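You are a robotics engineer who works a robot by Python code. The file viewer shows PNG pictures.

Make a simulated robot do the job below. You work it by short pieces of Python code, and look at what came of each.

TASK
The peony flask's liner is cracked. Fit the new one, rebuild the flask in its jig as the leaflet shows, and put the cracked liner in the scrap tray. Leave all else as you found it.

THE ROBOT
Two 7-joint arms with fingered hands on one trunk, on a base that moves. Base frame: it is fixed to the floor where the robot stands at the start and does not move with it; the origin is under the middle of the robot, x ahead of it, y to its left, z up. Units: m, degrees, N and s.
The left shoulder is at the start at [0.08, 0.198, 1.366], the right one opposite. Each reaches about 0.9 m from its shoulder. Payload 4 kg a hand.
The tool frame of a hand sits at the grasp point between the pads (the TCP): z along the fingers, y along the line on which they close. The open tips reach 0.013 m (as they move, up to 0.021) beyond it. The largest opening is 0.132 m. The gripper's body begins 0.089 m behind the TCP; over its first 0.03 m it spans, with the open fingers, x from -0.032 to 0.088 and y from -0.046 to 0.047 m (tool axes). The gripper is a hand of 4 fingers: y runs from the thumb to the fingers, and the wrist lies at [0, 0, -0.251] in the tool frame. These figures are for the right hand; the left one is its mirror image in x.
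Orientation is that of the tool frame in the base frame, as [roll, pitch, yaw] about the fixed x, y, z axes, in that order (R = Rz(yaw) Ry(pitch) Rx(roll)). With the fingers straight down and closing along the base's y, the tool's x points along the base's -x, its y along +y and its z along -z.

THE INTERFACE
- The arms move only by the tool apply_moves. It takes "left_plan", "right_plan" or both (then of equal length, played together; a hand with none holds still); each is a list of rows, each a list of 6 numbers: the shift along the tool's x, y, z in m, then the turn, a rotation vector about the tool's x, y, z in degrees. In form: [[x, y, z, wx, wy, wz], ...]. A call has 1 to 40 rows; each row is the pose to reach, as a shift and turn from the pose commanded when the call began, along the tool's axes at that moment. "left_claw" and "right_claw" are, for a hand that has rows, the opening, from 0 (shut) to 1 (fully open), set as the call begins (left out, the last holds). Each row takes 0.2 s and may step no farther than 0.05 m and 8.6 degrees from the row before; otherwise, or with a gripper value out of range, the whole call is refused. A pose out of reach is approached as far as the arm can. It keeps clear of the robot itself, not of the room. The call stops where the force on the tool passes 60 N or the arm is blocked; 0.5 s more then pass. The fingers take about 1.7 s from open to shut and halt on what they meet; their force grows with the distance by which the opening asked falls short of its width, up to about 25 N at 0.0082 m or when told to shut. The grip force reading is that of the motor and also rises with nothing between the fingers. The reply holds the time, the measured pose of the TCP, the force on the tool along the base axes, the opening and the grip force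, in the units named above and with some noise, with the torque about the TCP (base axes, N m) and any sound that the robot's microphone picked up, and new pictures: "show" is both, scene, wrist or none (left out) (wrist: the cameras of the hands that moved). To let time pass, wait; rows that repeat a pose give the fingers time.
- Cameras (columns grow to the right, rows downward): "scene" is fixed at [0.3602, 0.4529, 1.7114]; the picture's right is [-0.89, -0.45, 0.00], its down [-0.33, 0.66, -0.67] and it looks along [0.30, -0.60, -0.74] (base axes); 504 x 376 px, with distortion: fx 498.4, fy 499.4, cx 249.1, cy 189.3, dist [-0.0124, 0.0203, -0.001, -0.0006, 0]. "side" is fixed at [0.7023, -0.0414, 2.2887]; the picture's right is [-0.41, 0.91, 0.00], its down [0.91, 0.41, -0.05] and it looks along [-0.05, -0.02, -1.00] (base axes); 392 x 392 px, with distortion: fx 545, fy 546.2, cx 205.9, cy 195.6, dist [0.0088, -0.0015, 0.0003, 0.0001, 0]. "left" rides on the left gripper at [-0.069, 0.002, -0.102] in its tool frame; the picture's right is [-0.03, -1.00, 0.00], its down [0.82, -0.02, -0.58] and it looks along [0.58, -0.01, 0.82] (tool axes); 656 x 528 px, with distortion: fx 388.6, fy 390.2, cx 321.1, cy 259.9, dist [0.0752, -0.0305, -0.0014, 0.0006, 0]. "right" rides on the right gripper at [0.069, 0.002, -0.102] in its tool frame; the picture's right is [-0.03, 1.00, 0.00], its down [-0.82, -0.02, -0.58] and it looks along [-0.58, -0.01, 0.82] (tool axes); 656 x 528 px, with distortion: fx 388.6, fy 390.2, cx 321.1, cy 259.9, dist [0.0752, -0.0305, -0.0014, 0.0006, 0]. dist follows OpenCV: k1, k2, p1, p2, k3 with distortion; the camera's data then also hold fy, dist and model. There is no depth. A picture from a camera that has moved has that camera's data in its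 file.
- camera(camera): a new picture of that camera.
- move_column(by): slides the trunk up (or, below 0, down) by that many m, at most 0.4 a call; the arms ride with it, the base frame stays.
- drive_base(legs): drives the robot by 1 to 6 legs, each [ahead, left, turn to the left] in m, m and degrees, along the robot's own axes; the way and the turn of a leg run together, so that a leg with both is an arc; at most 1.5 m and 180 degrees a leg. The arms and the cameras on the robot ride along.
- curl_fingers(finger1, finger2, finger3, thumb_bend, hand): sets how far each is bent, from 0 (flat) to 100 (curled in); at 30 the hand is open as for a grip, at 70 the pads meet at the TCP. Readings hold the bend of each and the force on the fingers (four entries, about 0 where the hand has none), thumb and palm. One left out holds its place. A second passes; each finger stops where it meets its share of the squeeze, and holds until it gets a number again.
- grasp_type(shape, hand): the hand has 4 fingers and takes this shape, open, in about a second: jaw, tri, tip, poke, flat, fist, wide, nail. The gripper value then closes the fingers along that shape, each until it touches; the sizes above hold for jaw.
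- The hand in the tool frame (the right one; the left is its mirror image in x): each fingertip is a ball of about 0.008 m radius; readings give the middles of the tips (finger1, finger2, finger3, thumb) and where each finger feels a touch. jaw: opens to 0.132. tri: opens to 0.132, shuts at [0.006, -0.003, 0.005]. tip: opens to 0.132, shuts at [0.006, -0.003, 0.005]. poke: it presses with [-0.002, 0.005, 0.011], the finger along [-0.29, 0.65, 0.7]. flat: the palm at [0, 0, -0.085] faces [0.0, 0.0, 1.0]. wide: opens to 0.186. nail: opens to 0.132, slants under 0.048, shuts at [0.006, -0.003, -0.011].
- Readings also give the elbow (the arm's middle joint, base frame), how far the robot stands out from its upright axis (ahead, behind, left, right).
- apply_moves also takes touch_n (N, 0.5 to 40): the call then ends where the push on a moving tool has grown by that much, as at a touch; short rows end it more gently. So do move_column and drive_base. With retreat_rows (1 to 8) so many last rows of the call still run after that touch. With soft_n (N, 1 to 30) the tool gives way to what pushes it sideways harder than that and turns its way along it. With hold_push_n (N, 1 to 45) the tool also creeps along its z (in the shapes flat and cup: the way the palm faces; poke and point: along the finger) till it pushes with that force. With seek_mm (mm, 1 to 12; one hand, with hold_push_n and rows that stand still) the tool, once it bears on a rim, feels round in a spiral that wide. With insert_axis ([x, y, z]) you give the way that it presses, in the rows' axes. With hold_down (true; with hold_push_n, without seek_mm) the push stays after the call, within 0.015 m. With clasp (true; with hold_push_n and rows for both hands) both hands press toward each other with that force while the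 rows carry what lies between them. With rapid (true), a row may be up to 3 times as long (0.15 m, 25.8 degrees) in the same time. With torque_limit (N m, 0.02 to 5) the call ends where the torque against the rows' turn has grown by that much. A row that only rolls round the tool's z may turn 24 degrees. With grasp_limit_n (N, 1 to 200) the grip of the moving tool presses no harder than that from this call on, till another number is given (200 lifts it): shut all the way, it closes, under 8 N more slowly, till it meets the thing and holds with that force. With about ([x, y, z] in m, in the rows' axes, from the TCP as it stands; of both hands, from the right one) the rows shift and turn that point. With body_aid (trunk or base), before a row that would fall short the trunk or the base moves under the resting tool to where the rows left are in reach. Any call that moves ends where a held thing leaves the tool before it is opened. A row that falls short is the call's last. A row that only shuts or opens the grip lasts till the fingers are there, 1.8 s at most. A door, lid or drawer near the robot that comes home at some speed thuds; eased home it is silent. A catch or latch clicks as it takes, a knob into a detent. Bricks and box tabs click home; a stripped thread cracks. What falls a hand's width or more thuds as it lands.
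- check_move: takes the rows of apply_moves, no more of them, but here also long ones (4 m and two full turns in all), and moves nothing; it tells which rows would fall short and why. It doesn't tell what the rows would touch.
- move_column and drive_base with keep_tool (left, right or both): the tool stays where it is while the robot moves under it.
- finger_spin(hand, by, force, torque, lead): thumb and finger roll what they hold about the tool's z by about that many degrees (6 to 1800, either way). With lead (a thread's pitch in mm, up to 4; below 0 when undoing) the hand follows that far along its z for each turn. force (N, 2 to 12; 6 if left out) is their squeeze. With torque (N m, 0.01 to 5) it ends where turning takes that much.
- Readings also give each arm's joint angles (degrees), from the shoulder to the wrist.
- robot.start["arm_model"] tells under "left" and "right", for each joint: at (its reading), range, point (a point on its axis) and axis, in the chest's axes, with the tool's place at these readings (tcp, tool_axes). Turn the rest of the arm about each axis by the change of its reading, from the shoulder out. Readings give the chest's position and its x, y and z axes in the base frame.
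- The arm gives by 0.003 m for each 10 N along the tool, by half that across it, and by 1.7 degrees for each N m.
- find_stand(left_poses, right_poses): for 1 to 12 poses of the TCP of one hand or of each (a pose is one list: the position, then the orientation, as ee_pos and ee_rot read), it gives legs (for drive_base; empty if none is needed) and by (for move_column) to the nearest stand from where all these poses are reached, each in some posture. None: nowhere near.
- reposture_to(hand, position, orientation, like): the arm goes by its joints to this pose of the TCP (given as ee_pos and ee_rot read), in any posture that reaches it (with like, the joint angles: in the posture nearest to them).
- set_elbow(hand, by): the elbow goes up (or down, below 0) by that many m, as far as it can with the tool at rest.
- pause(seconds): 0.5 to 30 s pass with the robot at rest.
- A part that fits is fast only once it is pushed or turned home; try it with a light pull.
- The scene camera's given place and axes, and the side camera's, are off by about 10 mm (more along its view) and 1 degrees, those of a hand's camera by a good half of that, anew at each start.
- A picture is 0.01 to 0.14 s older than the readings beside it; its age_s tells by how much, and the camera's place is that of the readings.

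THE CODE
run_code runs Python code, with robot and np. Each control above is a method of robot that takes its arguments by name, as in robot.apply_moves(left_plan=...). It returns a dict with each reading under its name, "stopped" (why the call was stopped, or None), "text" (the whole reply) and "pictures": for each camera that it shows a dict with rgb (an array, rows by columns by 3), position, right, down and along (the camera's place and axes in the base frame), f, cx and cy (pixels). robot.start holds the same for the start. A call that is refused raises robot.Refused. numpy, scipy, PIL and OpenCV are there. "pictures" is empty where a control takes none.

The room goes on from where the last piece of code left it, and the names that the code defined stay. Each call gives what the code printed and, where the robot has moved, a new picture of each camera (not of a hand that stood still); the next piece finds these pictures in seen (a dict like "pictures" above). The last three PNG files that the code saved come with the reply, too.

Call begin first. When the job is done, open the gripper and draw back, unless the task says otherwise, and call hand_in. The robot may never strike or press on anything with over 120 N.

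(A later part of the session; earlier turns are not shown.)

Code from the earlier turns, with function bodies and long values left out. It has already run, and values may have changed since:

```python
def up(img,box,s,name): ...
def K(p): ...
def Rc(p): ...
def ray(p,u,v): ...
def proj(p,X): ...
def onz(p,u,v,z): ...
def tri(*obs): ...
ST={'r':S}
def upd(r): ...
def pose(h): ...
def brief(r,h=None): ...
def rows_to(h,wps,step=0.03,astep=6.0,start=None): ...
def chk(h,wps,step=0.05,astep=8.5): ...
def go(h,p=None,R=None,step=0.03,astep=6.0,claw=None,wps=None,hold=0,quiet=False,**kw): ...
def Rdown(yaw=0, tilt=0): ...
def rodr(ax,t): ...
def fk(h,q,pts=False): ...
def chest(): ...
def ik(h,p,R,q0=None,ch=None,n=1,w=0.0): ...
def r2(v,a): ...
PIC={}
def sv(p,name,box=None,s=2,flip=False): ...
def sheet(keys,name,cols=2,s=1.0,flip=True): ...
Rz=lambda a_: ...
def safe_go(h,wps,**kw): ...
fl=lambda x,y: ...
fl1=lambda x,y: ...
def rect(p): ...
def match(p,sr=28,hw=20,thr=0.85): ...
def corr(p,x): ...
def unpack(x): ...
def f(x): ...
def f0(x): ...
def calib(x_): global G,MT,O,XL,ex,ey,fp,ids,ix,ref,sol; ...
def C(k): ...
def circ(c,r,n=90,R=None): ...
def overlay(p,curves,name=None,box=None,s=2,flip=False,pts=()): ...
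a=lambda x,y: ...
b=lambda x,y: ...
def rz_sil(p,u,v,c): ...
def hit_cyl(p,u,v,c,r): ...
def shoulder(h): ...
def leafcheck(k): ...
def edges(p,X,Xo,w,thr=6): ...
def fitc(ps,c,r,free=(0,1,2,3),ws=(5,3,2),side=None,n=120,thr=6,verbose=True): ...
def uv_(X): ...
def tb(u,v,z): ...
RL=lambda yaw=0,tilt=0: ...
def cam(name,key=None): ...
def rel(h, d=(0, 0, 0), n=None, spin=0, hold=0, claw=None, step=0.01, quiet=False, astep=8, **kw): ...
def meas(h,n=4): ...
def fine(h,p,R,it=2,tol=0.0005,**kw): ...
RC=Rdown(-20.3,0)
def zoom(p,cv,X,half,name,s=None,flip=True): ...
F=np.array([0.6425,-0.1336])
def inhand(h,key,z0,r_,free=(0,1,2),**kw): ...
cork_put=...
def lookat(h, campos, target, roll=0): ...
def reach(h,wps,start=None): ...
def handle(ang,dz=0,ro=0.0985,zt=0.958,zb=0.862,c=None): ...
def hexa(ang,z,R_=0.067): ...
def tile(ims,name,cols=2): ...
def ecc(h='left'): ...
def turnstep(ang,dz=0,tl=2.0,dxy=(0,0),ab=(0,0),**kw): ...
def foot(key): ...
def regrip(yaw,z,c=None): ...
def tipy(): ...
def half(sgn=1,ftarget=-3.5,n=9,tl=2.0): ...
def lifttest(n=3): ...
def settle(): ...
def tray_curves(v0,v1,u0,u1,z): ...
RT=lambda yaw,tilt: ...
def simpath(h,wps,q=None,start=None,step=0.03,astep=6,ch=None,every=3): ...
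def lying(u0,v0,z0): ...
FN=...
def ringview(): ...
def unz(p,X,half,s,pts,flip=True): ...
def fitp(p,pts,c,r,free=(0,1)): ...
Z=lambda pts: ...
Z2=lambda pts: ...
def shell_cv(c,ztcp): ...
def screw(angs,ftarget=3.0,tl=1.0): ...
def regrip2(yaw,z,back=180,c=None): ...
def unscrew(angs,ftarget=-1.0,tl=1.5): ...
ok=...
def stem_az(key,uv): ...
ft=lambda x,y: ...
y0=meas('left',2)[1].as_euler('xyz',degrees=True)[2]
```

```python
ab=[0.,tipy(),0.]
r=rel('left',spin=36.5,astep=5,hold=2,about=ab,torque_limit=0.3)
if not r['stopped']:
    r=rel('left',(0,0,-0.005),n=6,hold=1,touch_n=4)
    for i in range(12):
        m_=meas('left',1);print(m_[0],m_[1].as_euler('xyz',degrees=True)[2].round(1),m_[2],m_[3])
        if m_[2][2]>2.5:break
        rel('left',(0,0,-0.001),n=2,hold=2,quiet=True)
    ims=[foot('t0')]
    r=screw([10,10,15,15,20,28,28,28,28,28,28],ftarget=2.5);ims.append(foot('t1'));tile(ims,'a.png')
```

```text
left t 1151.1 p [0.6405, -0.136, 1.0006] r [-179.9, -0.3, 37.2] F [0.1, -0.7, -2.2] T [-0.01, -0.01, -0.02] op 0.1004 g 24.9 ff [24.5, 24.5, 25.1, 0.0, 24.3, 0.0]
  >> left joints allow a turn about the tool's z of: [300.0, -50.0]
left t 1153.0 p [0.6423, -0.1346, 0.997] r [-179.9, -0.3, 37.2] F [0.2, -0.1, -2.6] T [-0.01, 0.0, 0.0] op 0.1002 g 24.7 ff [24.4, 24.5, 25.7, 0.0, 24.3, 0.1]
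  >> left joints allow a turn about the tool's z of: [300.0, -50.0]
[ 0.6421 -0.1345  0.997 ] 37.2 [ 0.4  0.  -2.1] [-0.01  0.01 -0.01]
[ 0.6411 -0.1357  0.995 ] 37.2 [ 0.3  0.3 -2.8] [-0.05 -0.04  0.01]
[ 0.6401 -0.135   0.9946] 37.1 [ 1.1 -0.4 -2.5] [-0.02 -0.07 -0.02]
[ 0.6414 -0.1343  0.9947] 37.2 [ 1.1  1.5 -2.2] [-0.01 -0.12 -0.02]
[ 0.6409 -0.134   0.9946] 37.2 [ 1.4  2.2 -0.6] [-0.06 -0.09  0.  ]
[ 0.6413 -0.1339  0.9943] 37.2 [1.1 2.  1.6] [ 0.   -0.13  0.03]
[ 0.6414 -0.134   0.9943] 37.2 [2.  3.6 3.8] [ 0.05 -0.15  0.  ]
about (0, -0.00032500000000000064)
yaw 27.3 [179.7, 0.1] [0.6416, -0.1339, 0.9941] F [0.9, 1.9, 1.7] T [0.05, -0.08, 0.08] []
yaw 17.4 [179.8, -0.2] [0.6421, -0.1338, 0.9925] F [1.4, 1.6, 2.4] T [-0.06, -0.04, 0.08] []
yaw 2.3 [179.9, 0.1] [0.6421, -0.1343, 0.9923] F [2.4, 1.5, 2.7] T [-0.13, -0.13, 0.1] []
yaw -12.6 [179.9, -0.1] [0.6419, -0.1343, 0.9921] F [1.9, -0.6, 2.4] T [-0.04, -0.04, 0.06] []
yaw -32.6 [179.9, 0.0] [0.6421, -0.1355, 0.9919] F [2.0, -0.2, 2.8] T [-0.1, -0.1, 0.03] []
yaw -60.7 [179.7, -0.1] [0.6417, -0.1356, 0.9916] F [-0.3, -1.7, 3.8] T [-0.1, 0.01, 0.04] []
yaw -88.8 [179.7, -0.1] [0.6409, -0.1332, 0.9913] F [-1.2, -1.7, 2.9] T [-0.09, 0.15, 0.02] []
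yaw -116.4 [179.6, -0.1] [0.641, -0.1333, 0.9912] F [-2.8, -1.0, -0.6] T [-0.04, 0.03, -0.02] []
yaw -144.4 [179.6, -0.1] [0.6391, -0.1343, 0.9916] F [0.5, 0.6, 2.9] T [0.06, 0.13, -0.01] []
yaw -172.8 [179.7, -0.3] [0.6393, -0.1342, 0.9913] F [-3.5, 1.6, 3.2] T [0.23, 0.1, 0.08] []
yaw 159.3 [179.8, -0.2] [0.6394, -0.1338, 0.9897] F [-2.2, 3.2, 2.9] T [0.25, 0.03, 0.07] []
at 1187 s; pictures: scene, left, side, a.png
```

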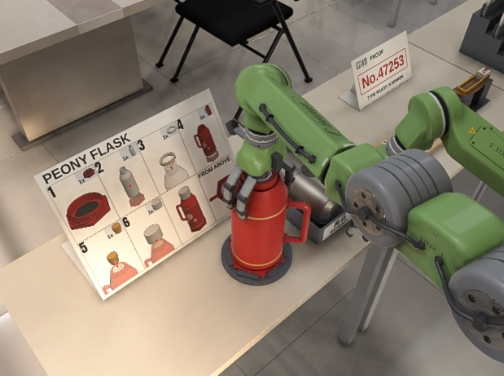

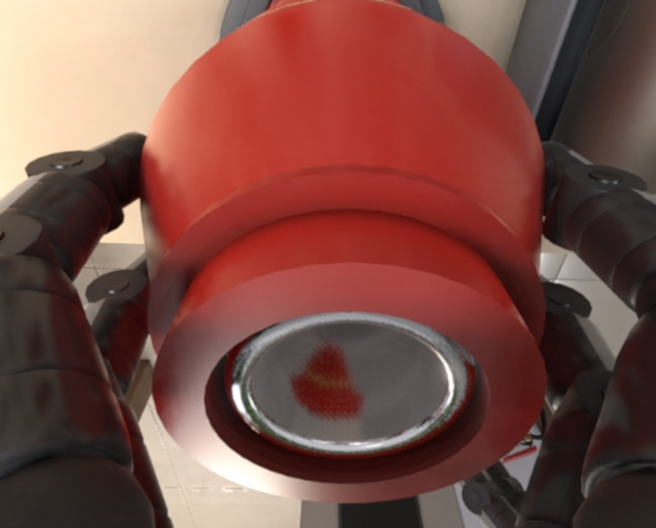

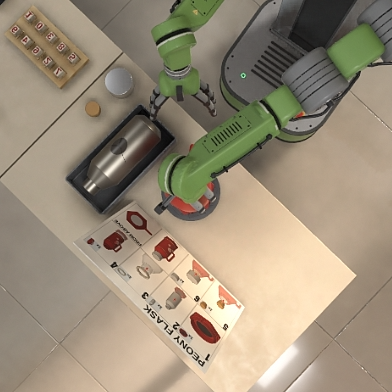

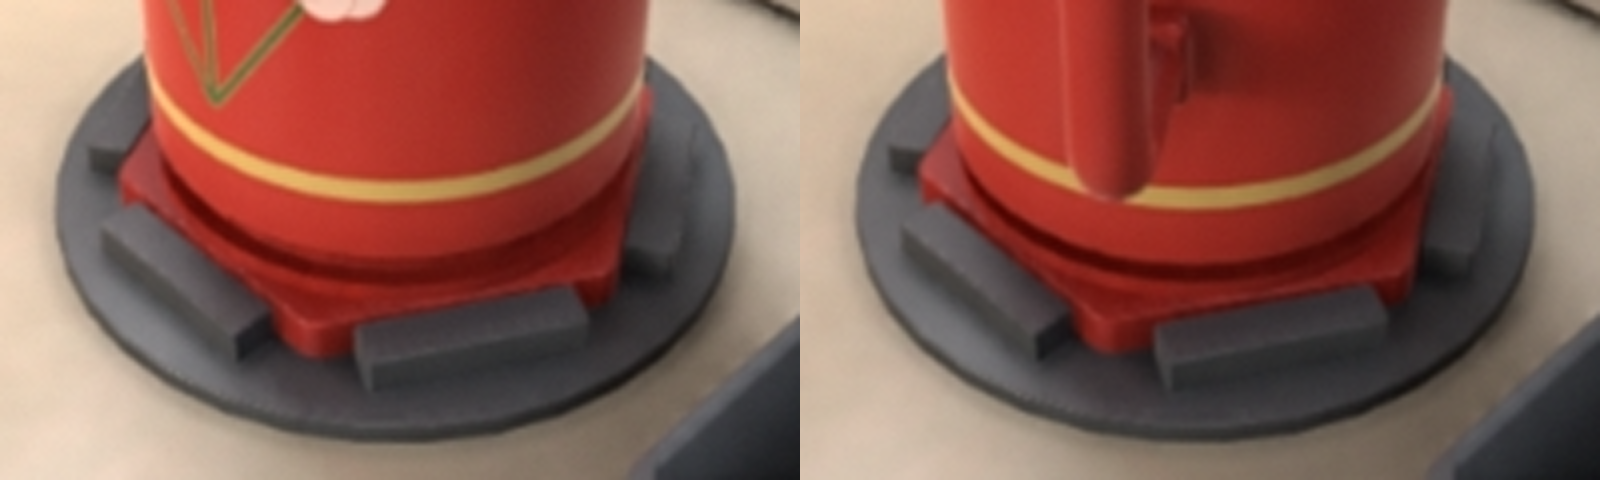

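```python
ok=True
for z in (0.991,0.989):
    ok=regrip2(-21,z)
    if not ok: break
    r=screw([30]*6,ftarget=1.0)
    if r['stopped'] or abs(r['left_wrist_torque'][2])>0.25: ok=False;break
if ok and regrip2(-21,0.987):
    r=screw([25,25,20],ftarget=1.5);ab=(0,tipy())
    for i in range(14):
        r=turnstep(-7,dz=float(np.clip((r['left_contact_force'][2]-1.5)*0.0002,-.001,.001))-0.0001,ab=ab,tl=0.8)
        if r['stopped'] or r['left_wrist_torque'][2]>0.2:break
    for i in range(16):
        r=turnstep(-2.0,dz=-0.00003,ab=ab,tl=0.45)
        if r['stopped'] or r['left_wrist_torque'][2]>0.86:break
tile([foot('t1')],'a.png',1)
```

```text
left t 1198.0 p [0.6398, -0.134, 0.991] r [179.9, 0.0, -21.2] F [0.7, -0.6, 0.5] T [-0.02, -0.02, 0.01] op 0.132 g 0.1 ff [0.0, 0.0, 0.1, 0.0, 0.0, 0.1]
  >> left joints allow a turn about the tool's z of: [240.0, -110.0]
left t 1200.2 p [0.6399, -0.1339, 0.9909] r [179.9, 0.1, -21.2] F [0.4, 0.1, 0.3] T [0.01, 0.03, -0.01] op 0.1014 g 25.1 ff [22.8, 23.0, 21.3, 0.1, 22.5, 0.0]
  >> left joints allow a turn about the tool's z of: [240.0, -110.0]
[[-0.0179, 0.0578, 0.0065], [0.0185, 0.0583, 0.0057], [0.0174, -0.057, 0.0063], [-0.0193, -0.057, 0.0061]]
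about (0, 0.0005249999999999977)
yaw -50.9 [-180.0, 0.1] [0.6399, -0.1344, 0.9905] F [1.1, 0.4, 3.3] T [0.03, -0.01, 0.06] []
yaw -80.8 [179.9, -0.2] [0.6397, -0.134, 0.9912] F [2.3, -1.5, -0.8] T [0.04, -0.04, 0.06] []
yaw -111.0 [180.0, -0.2] [0.6398, -0.1344, 0.9909] F [2.4, -0.2, 0.4] T [0.09, 0.08, 0.05] []
yaw -140.7 [179.9, 0.0] [0.6402, -0.133, 0.9901] F [-1.0, -2.1, 0.5] T [0.0, 0.02, 0.02] []
yaw -171.1 [-179.9, 0.1] [0.6414, -0.1345, 0.9893] F [1.7, -1.1, -0.7] T [0.17, 0.02, 0.03] []
yaw 159.1 [179.9, 0.2] [0.6414, -0.1345, 0.9888] F [-0.8, -1.5, 2.3] T [0.0, 0.04, 0.05] []
left t 1224.6 p [0.6406, -0.1348, 0.9863] r [179.9, -0.2, -21.1] F [-0.4, -0.2, -0.1] T [0.0, 0.03, 0.04] op 0.1317 g 0.1 ff [0.1, 0.0, 0.1, 0.0, 0.0, 0.0]
  >> left joints allow a turn about the tool's z of: [240.0, -110.0]
left t 1227.0 p [0.6407, -0.1346, 0.9863] r [179.9, -0.2, -21.1] F [0.7, 0.4, 0.1] T [0.01, 0.07, -0.04] op 0.1 g 25.4 ff [22.9, 23.0, 21.9, 0.1, 22.2, 0.0]
  >> left joints allow a turn about the tool's z of: [240.0, -110.0]
[[-0.0179, 0.0582, 0.0053], [0.0183, 0.0582, 0.0049], [0.0177, -0.0582, 0.0044], [-0.0185, -0.0589, 0.0062]]
about (0, -0.0001749999999999998)
yaw -50.8 [179.7, 0.1] [0.6402, -0.1347, 0.9859] F [1.2, 1.1, -0.1] T [-0.04, 0.02, 0.05] []
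yaw -81.0 [179.7, 0.1] [0.6398, -0.1345, 0.987] F [-1.8, -1.4, 0.5] T [0.01, -0.01, 0.02] []
yaw -110.9 [179.8, -0.1] [0.6394, -0.1344, 0.9866] F [-1.7, -1.7, -0.2] T [-0.05, -0.02, 0.0] []
yaw -140.8 [179.8, -0.4] [0.6397, -0.1337, 0.9859] F [-1.3, -0.5, -0.1] T [0.12, 0.08, -0.01] []
yaw -171.2 [179.9, -0.3] [0.64, -0.1334, 0.9856] F [-4.0, 1.5, 1.2] T [0.2, 0.05, 0.06] []
yaw 158.9 [179.9, -0.2] [0.6394, -0.1336, 0.9845] F [-0.9, 1.0, -0.5] T [0.18, -0.05, 0.0] []
left t 1251.4 p [0.641, -0.133, 0.9872] r [179.9, 0.4, -21.0] F [0.0, 0.0, -0.2] T [0.01, 0.0, 0.03] op 0.1318 g 0.1 ff [0.0, 0.0, 0.1, 0.0, 0.0, 0.1]
  >> left joints allow a turn about the tool's z of: [240.0, -110.0]
left t 1253.7 p [0.641, -0.1332, 0.9872] r [-180.0, 0.4, -21.1] F [1.8, 0.0, 0.2] T [-0.03, 0.0, -0.02] op 0.1014 g 25.1 ff [22.9, 22.0, 21.1, 0.1, 21.6, 0.0]
  >> left joints allow a turn about the tool's z of: [240.0, -110.0]
[[-0.0181, 0.0576, 0.0058], [0.0184, 0.0583, 0.0061], [0.0184, -0.0573, 0.0053], [-0.02, -0.0566, 0.0061]]
about (0, 0.0005250000000000012)
yaw -45.8 [179.8, 0.1] [0.6412, -0.1328, 0.9854] F [-2.2, 1.3, 0.3] T [0.07, 0.0, 0.05] []
yaw -70.8 [180.0, -0.1] [0.6417, -0.1329, 0.9852] F [-1.5, 0.5, 0.6] T [0.07, 0.01, 0.01] []
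yaw -91.0 [179.9, 0.0] [0.642, -0.1336, 0.9857] F [-1.0, 0.8, 0.0] T [0.02, 0.02, 0.02] []
yaw -97.8 [180.0, 0.3] [0.6419, -0.1339, 0.9855] F [0.5, 1.8, 1.9] T [0.04, -0.01, 0.03] []
yaw -104.6 [179.9, 0.4] [0.6419, -0.1339, 0.9854] F [0.9, 0.7, 2.6] T [0.0, 0.0, 0.07] []
yaw -111.7 [179.9, 0.2] [0.6419, -0.1341, 0.9854] F [0.2, 2.0, -0.1] T [0.05, -0.06, 0.05] []
yaw -118.8 [180.0, 0.1] [0.6418, -0.1339, 0.9852] F [1.1, -1.2, 1.9] T [0.0, -0.1, 0.05] []
yaw -125.4 [179.9, 0.1] [0.6415, -0.1333, 0.9856] F [0.0, 0.2, 2.8] T [-0.03, -0.09, 0.3] []
yaw -127.2 [180.0, 0.1] [0.6414, -0.1334, 0.9856] F [1.2, 0.3, 2.7] T [-0.01, -0.04, 0.39] []
yaw -129.1 [179.8, 0.1] [0.6413, -0.1333, 0.9856] F [0.7, -0.8, 2.8] T [-0.01, -0.09, 0.44] []
yaw -131.2 [-180.0, 0.1] [0.6412, -0.1333, 0.9856] F [2.1, -0.5, 2.0] T [-0.02, -0.06, 0.5] []
yaw -133.2 [-180.0, 0.2] [0.6411, -0.1333, 0.9856] F [2.5, -0.9, 2.3] T [-0.01, -0.06, 0.55] []
yaw -135.0 [-179.9, -0.2] [0.6411, -0.1333, 0.9856] F [1.7, -0.5, 3.1] T [-0.03, -0.11, 0.55] []
yaw -136.7 [180.0, 0.1] [0.641, -0.1333, 0.9855] F [2.1, -0.7, 3.1] T [0.02, -0.06, 0.59] []
yaw -139.0 [-180.0, 0.2] [0.6401, -0.134, 0.9848] F [3.4, -2.2, 2.7] T [-0.02, -0.04, 0.68] []
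yaw -141.1 [179.9, 0.2] [0.6402, -0.1341, 0.9849] F [2.6, -1.5, 0.4] T [-0.04, -0.02, 0.7] []
yaw -142.9 [179.9, 0.1] [0.6411, -0.1342, 0.9848] F [0.3, 2.8, 0.4] T [0.03, -0.05, 0.7] []
yaw -144.9 [179.8, 0.3] [0.6411, -0.1343, 0.9848] F [-0.6, 1.9, 0.0] T [-0.04, -0.04, 0.68] []
STOPPED: stopped in row 3 (left hand): the torque grew by the amount asked; the commanded pose is now the measured one
left t 1287.2 p [0.641, -0.1343, 0.9848] r [179.9, 0.4, -144.7] F [1.0, 2.1, 1.0] T [0.01, -0.04, 0.44] op 0.1001 g 25.0 ff [25.3, 23.6, 23.6, 0.0, 24.9, 0.1]
  >> left joints allow a turn about the tool's z of: [110.0, -230.0]
  >> stopped in row 3 (left hand): the torque grew by the amount asked; the commanded pose is now the measured one
yaw -144.7 [179.9, 0.4] [0.641, -0.1343, 0.9848] F [1.0, 2.1, 1.0] T [0.01, -0.04, 0.44] []
at 1287 s; pictures: scene, left, side, a.png
```

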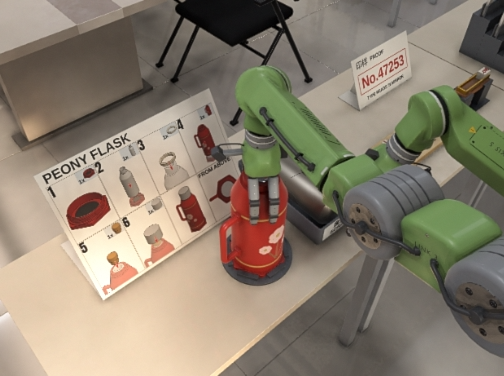

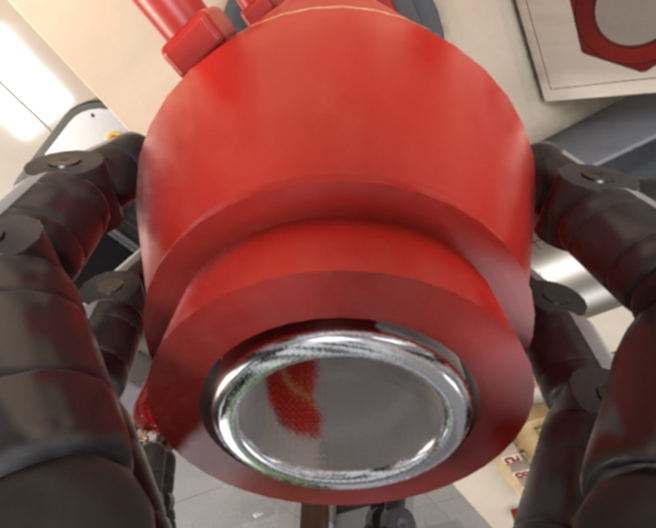

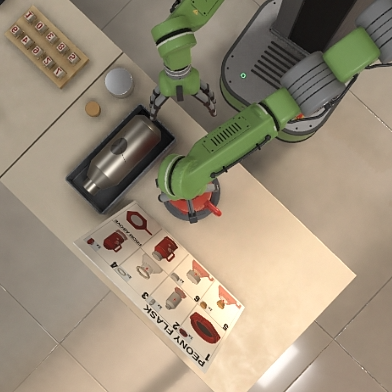

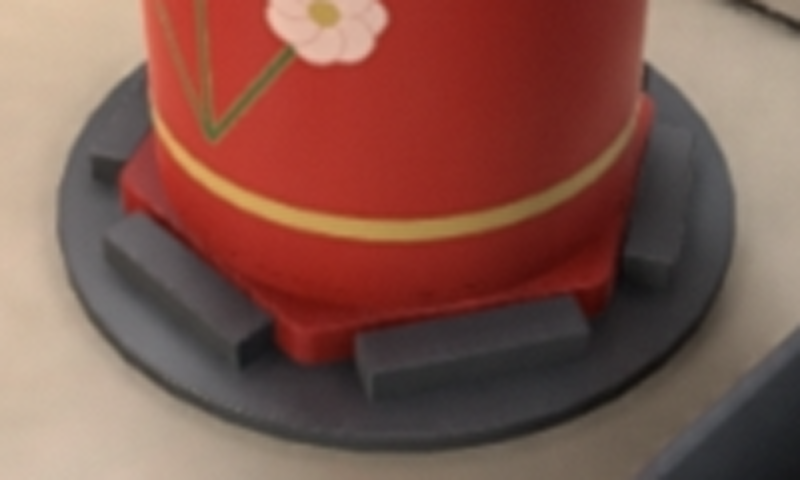

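```python
print(stem_az('t1',ft(213,139)))
r=rel('left',claw=1.0,hold=3)
r=rel('left',(0,0,0.13),step=0.012)
PWL2=lookat('left',tb(-0.17,0.24,1.11),tb(0,0,1.02));print(uv_(PWL2[0]))
safe_go('left',[(tb(-0.03,0.08,1.13),RL(-90,10)),PWL2],hold=2)
upd(robot.pause(seconds=0.7));cam('left','top0')
cp=cork_put[0]
ok=safe_go('right',[(tb(-0.08,-0.27,1.0),Rdown(0,10)),((cp[0],cp[1],0.95),RC)],claw=0.45)
if ok:
    r=upd(robot.move_column(by=-0.06))
    safe_go('right',[((cp[0],cp[1],0.86),RC)],hold=2,step=0.015)
    upd(robot.pause(seconds=0.7));cam('right','ck1')
    x=fitc(['ck1'],[cp[0],cp[1],0.8185],.0195,free=(0,1),side=(-1,0),ws=(8,4,2))
    tile([zoom(C('ck1'),[circ(x[:3],x[3])],x[:3],100,None,s=4),zoom(C('top0'),[circ([*FN,1.0485],.0335)],[*F,1.03],100,None,s=4)],'a.png')
```

```text
(np.float64(164.47643503577945), array([ 0.6368, -0.1373,  0.8182,  0.0568]))
left t 1289.8 p [0.6417, -0.1352, 0.9898] r [179.9, 0.3, -145.6] F [0.5, -0.6, 0.0] T [-0.02, 0.02, 0.03] op 0.1318 g 0.1 ff [0.0, 0.0, 0.0, 0.0, 0.0, 0.0]
  >> left joints allow a turn about the tool's z of: [110.0, -230.0]
left t 1293.1 p [0.6409, -0.1342, 1.1185] r [179.8, 0.3, -145.6] F [0.8, -0.2, 0.3] T [0.02, 0.02, -0.02] op 0.1318 g 0.1 ff [0.0, 0.1, 0.0, 0.0, 0.0, 0.0]
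  >> left joints allow a turn about the tool's z of: [100.0, -260.0]
[-0.1023  0.1444  1.0721]
NOT DONE: left hand would fall short: row 11 (row 11: joint 5 at its end (1 is at the shoulder); short by 0.005 m and 1.0 degrees; another posture of the arm reaches the last pose; with body_aid the robot looks for a place from which the rows are in reach)
left fingertips at the last pose, as now bent (base frame): [[0.523, 0.028, 1.055], [0.53, 0.001, 1.078], [0.673, 0.04, 1.078], [0.665, 0.067, 1.056]]
right t 1296.6 p [0.5422, -0.4704, 0.9517] r [179.7, -0.3, 159.8] F [-0.5, -0.3, 0.6] T [0.04, 0.04, 0.0] op 0.0585 g 0.0 ff [0.0, 0.1, 0.0, 0.1, 0.0, 0.1]
  >> right joints allow a turn about the tool's z of: [130.0, -220.0]
right t 1299.7 p [0.5435, -0.4679, 0.862] r [-180.0, -0.2, 159.9] F [0.1, -0.3, 1.0] T [-0.01, 0.0, -0.01] op 0.0585 g 0.1 ff [0.0, 0.0, 0.0, 0.0, 0.0, 0.0]
  >> right joints allow a turn about the tool's z of: [120.0, -220.0]
fit [ 0.5436 -0.4699  0.8185  0.0195] n 61 med 0.22
at 1300 s; pictures: scene, right, left, side, a.png
```

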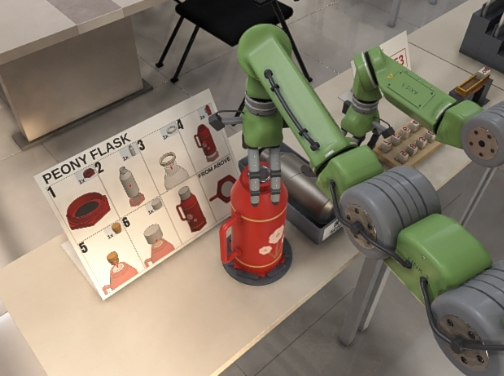

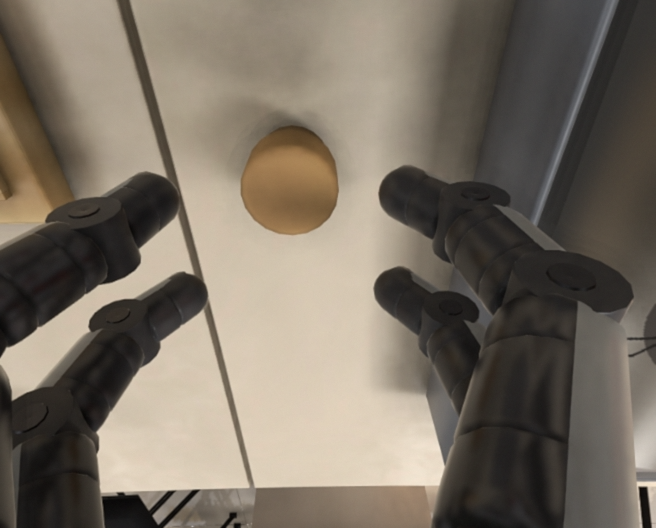

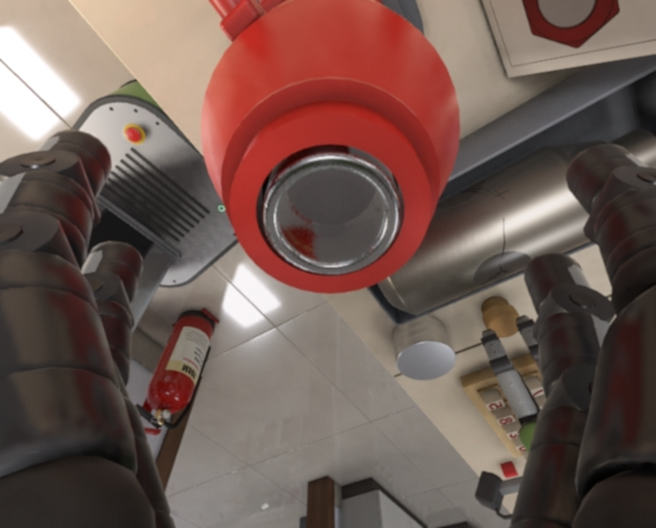

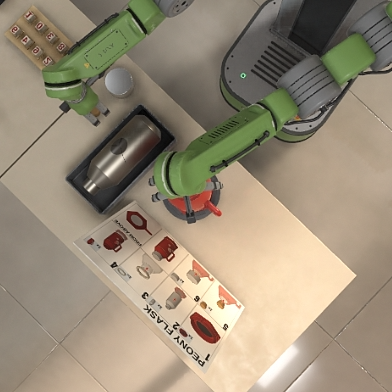

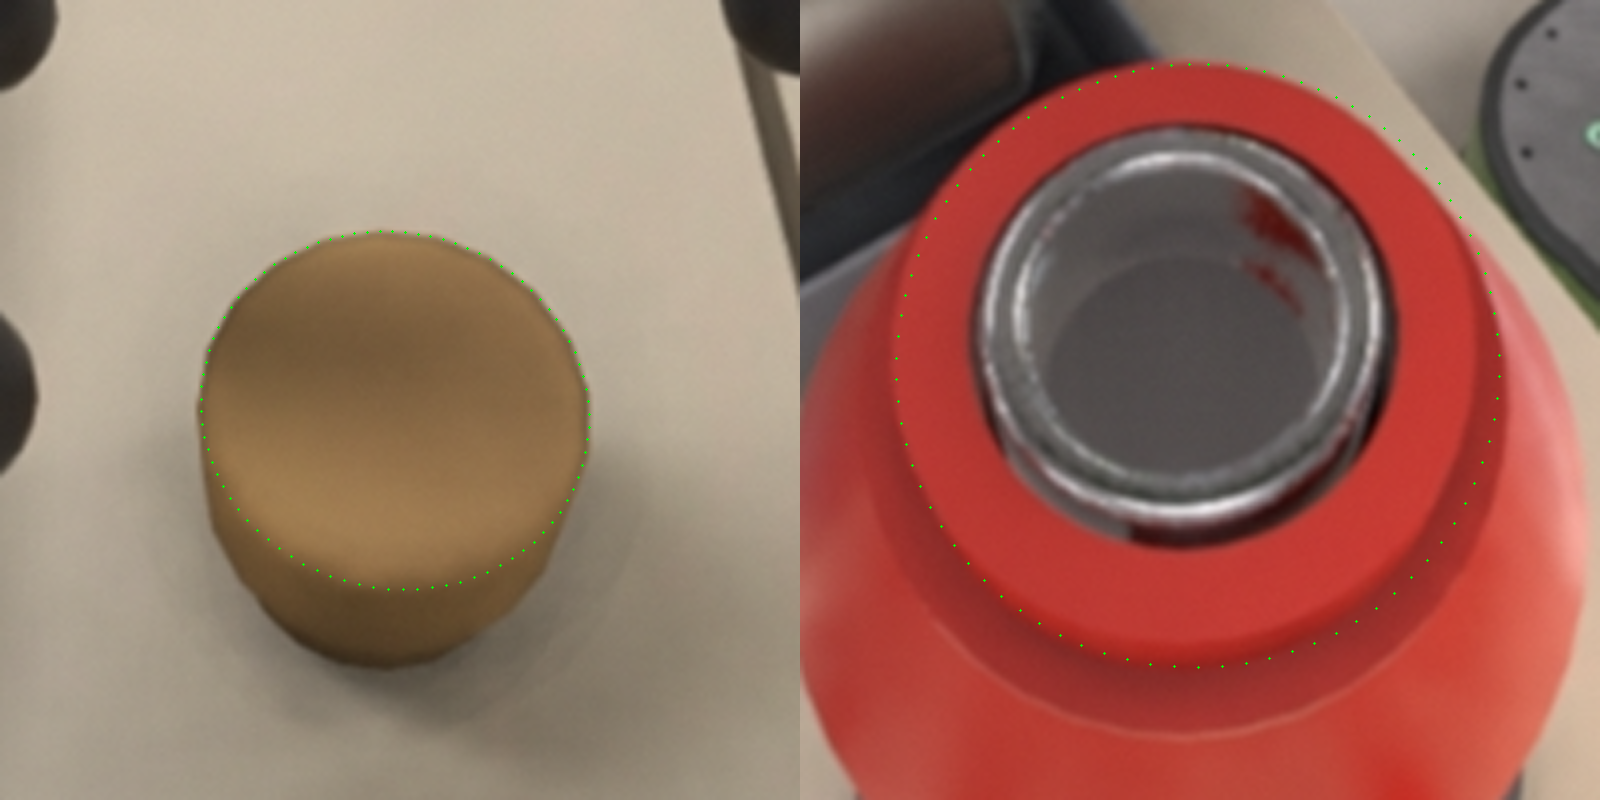

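```python
brief(ST['r'],'left')
p,R=pose('left')
ok=safe_go('left',[((p[0],p[1],1.12),R)],step=0.012)
for cpos in [(-0.15,0.24,1.13),(-0.12,0.26,1.13),(-0.17,0.22,1.15)]:
    pw=lookat('left',tb(*cpos),tb(0,0,1.0));W_=[(tb(-0.03,0.10,1.12),RL(-90,10)),pw];rr_=reach('left',W_);print(cpos,uv_(pw[0]),rr_)
    if rr_[0]:
        PWL2=pw;go('left',wps=W_,hold=2);break
print(uv_(pose('left')[0]))
```

```text
left t 1300.4 p [0.6418, -0.1347, 1.0576] r [179.8, 0.3, -145.6] F [0.1, -0.2, -0.5] T [0.01, -0.02, 0.01] op 0.1318 g 0.1 ff [0.1, 0.1, 0.0, 0.0, 0.0, 0.0]
left t 1302.8 p [0.6423, -0.1354, 1.1235] r [179.9, 0.3, -145.6] F [0.1, 0.4, 1.3] T [0.02, 0.04, -0.02] op 0.1318 g 0.0 ff [0.0, 0.1, 0.0, 0.0, 0.0, 0.0]
  >> left joints allow a turn about the tool's z of: [100.0, -270.0]
(-0.15, 0.24, 1.13) [-0.0911  0.1458  1.0768] (True, 'every row is in reach')
left t 1306.2 p [0.6069, 0.0376, 1.0759] r [180.0, -30.6, -78.3] F [-0.2, -0.7, -0.2] T [-0.02, 0.02, -0.04] op 0.1318 g 0.0 ff [0.0, 0.0, 0.0, 0.1, 0.0, 0.0]
  >> left joints allow a turn about the tool's z of: [140.0, -210.0]
[-0.0928  0.1482  1.0759]
at 1306 s; pictures: scene, left, side
```

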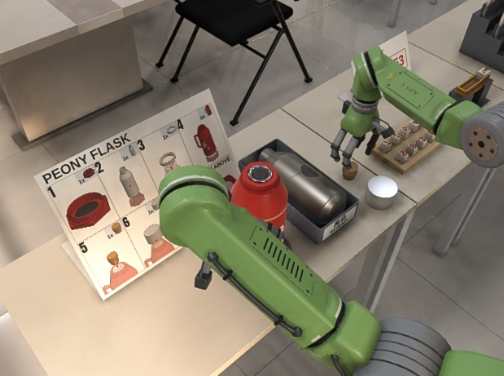

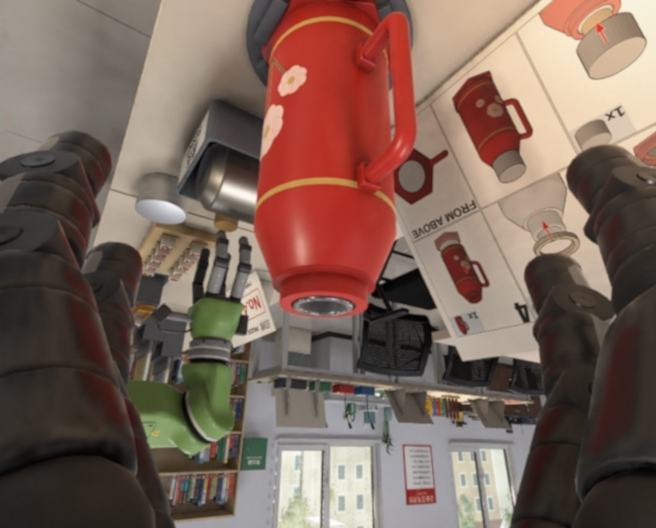

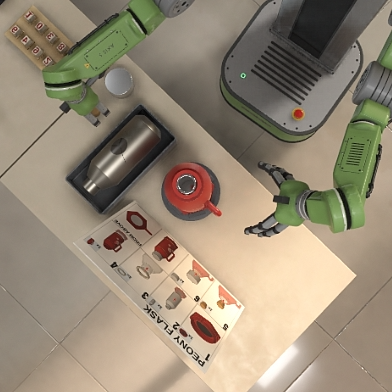

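```python
CK=np.array([0.5429,-0.4694])
r=go('right',(*CK,0.8152),RC,step=0.004,hold=2,touch_n=3)
fine('right',np.r_[CK,0.8152],RC,it=1,tol=0.0012)
r=rel('right',claw=0.0,hold=5,grasp_limit_n=10);print(r['right_fingertips'])
ckg=meas('right');print(ckg[0],ckg[2])
r=rel('right',(0,0,0.02),step=0.004,quiet=True)
r=rel('right',(0,0,0.10),step=0.02);cam('right','ck2')
sheet(['cork_grip','ck2'],'a.png',flip=False)
```

```text
right t 1309.2 p [0.5439, -0.4685, 0.8162] r [-180.0, 0.4, 159.3] F [-0.1, 0.0, 0.6] T [-0.01, 0.01, -0.01] op 0.0585 g 0.1 ff [0.1, 0.0, 0.0, 0.0, 0.0, 0.0]
  >> right joints allow a turn about the tool's z of: [120.0, -230.0]
fine err [-0.7667 -0.3    -0.5   ] [0.14 0.38 0.1 ] F [0.5 0.2 0.3]
right t 1315.3 p [0.5423, -0.47, 0.8148] r [-180.0, -0.4, 159.8] F [-0.1, -0.3, 0.0] T [-0.04, 0.0, -0.01] op 0.0182 g 9.7 ff [10.8, 7.3, 12.6, 0.1, 6.2, 0.1]
  >> right joints allow a turn about the tool's z of: [120.0, -230.0]
[[0.0181, 0.0158, 0.0052], [-0.0186, 0.0148, 0.0037], [-0.0176, -0.0154, 0.0051], [0.0186, -0.0133, 0.0035]]
[ 0.5423 -0.47    0.8148] [ 0.1   -0.15   0.125]
right t 1320.2 p [0.5422, -0.4706, 0.9366] r [180.0, -0.2, 159.9] F [0.4, 0.4, 0.3] T [-0.03, -0.01, 0.04] op 0.0182 g 10.5 ff [11.0, 7.7, 13.0, 0.0, 6.9, 0.0]
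  >> right joints allow a turn about the tool's z of: [140.0, -220.0]
at 1320 s; pictures: scene, right, side, a.png
```

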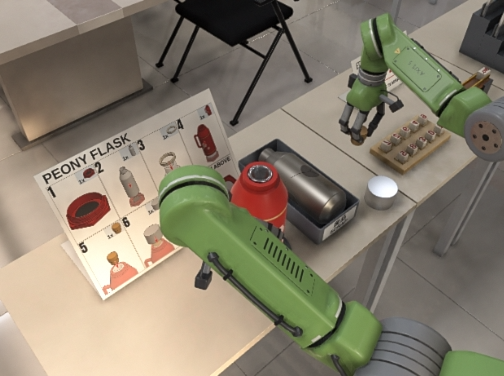

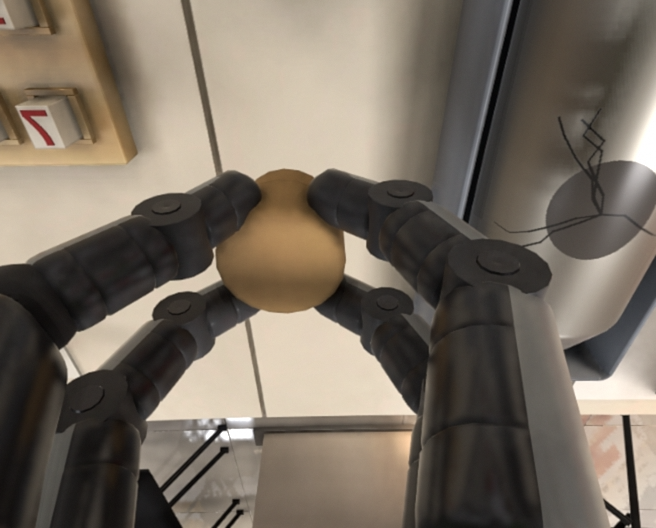

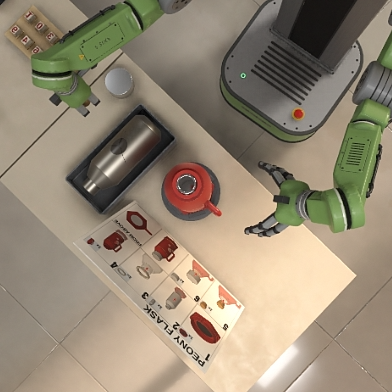

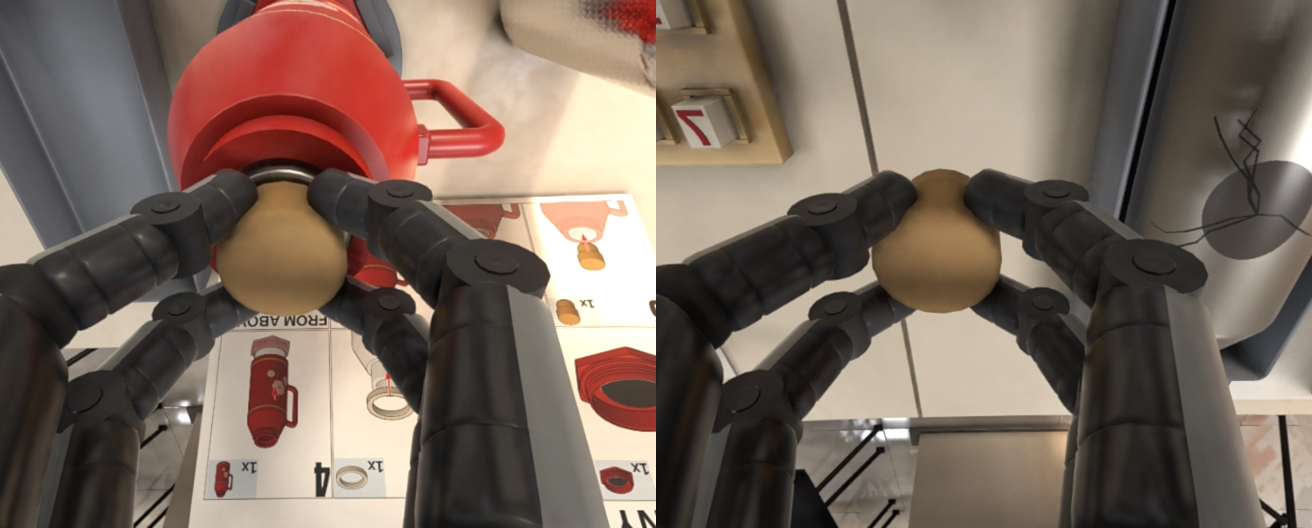

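```python
FT=np.array([0.6418,-0.1338])
if safe_go('right',[(tb(0.0,-0.25,1.13),RC),((*FT,1.13),RC)],hold=1):
    r=go('right',(*FT,1.091),RC,step=0.005,hold=3,touch_n=3)
    upd(robot.pause(seconds=0.7));cam('right','ck3');cam('left','ck4');p,R=pose('right')
    cv=[circ([*FT,1.0485],.0325),circ([*FT,1.0485],.0175),circ([*FT,p[2]-0.0348],.016)]
    tile([zoom(C('ck3'),cv,[*F,1.05],110,None,s=4),zoom(C('ck4'),cv,[*F,1.06],55,None,s=8),zoom(C('cork_grip'),[],[*F,1.05],110,None,s=4),zoom(C('ck4'),[],[*F,1.06],55,None,s=8)],'a.png')
```

```text
right t 1325.0 p [0.6412, -0.1337, 1.1291] r [-179.8, 0.0, 159.8] F [-0.4, -0.2, -0.3] T [0.01, 0.02, 0.0] op 0.0182 g 10.1 ff [11.5, 8.4, 13.5, 0.1, 7.8, 0.0]
  >> right joints allow a turn about the tool's z of: [120.0, -240.0]
right t 1327.3 p [0.6427, -0.1341, 1.0896] r [179.9, 0.2, 159.8] F [-0.4, -0.1, -0.8] T [0.0, 0.0, 0.03] op 0.0182 g 9.4 ff [11.4, 8.4, 13.5, 0.0, 7.9, 0.1]
  >> right joints allow a turn about the tool's z of: [120.0, -240.0]
at 1328 s; pictures: scene, right, side, a.png
```

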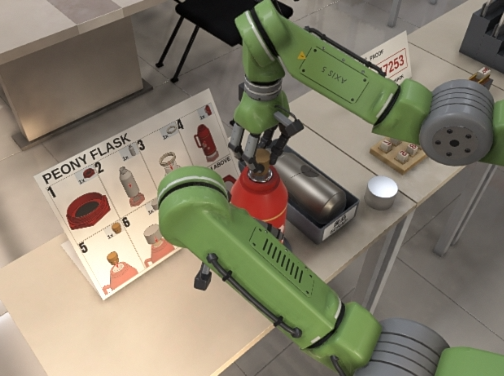

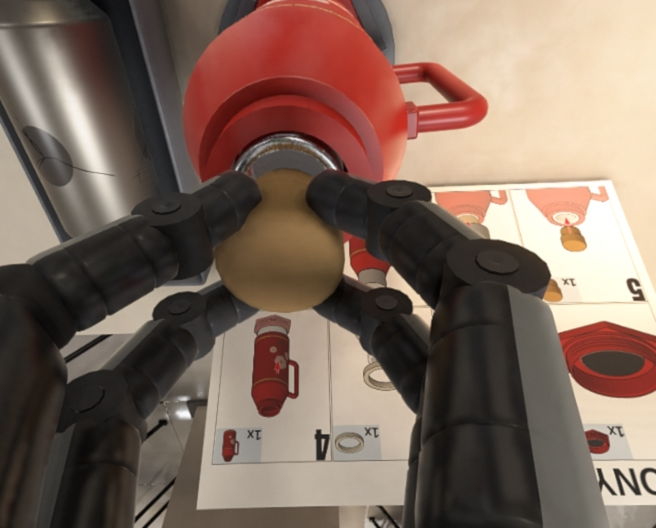

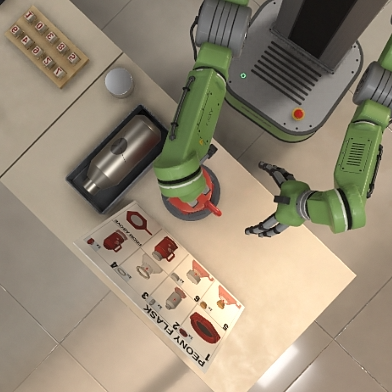

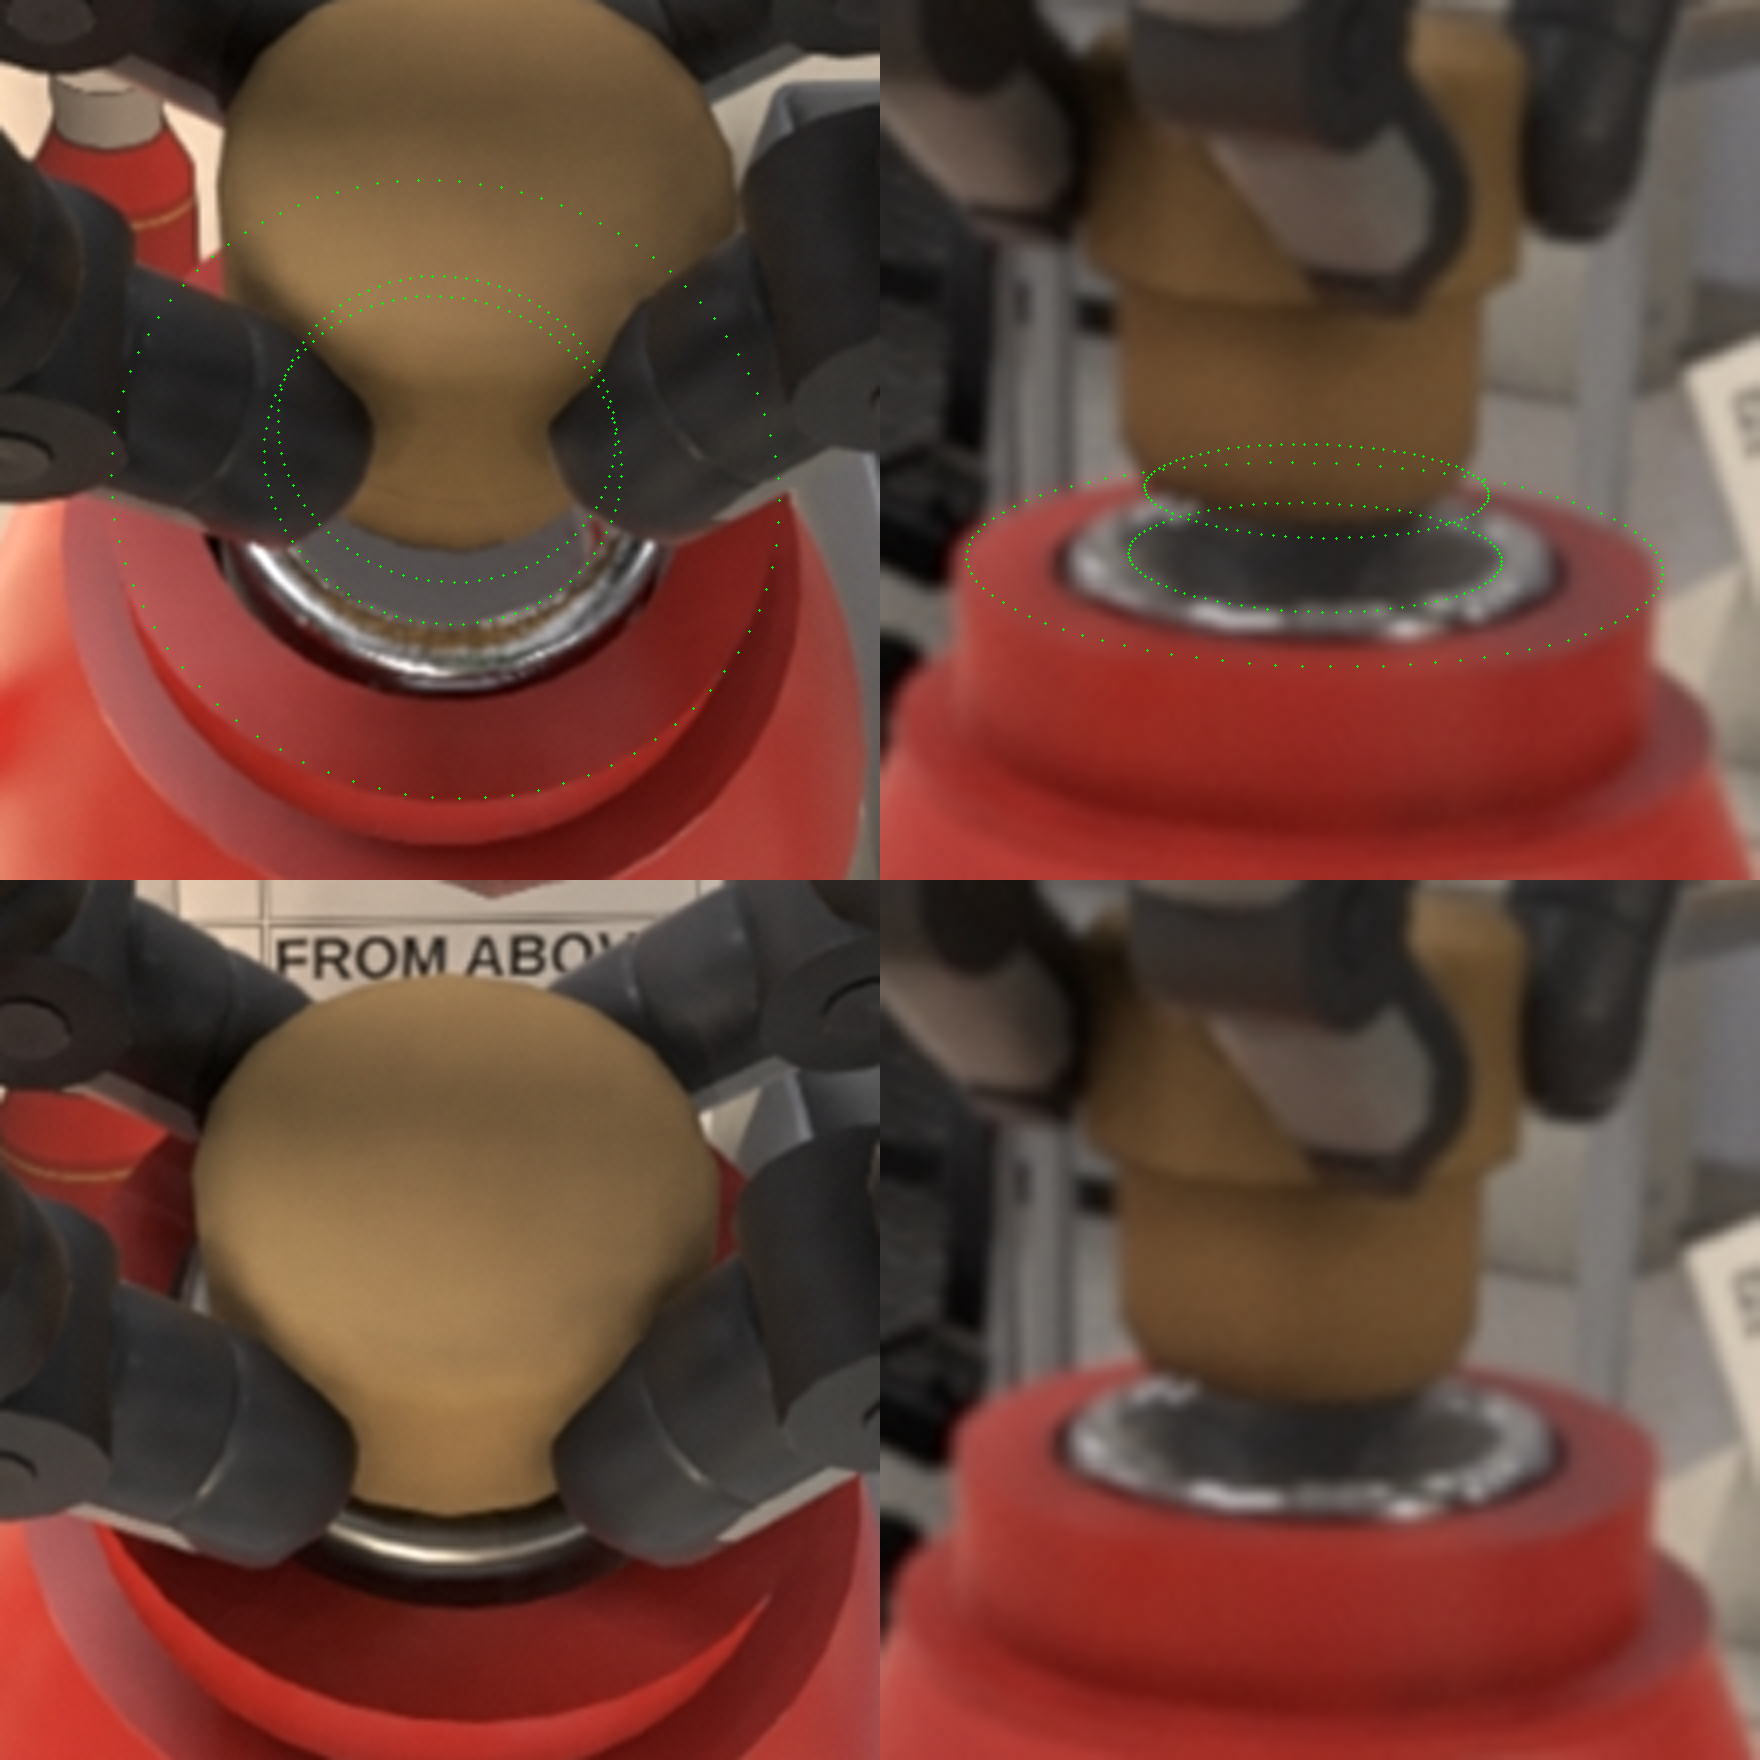

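```python
rel('right',(-0.0008,0.0003,0),n=1,hold=2,quiet=True)
r=rel('right',(0,0,-0.031),n=31,touch_n=4)
m_=meas('right');print(m_[0],m_[2],m_[3]);cam('left','ck5');cam('right','ck6')
tile([zoom(C('ck6'),[],[*F,1.05],110,None,s=4),zoom(C('ck5'),[circ([*FT,1.0675],.0195)],[*F,1.06],55,None,s=8)],'a.png')
```

```text
STOPPED: stopped in row 30 (right hand): the force on the tool changed by as much as was asked; the commanded pose now lies on the row's line, as far along as the tool got
right t 1335.3 p [0.6415, -0.1323, 1.0645] r [179.9, 0.2, 159.8] F [-0.1, 1.1, 0.6] T [-0.03, 0.0, -0.02] op 0.0182 g 10.7 ff [11.9, 9.0, 14.0, 0.0, 8.4, 0.0]
  >> right joints allow a turn about the tool's z of: [110.0, -250.0]
  >> stopped in row 30 (right hand): the force on the tool changed by as much as was asked; the commanded pose now lies on the row's line, as far along as the tool got
[ 0.6414 -0.1323  1.0645] [0.075 0.125 0.65 ] [-0.02    0.0025  0.0025]
at 1337 s; pictures: scene, right, side, a.png
```

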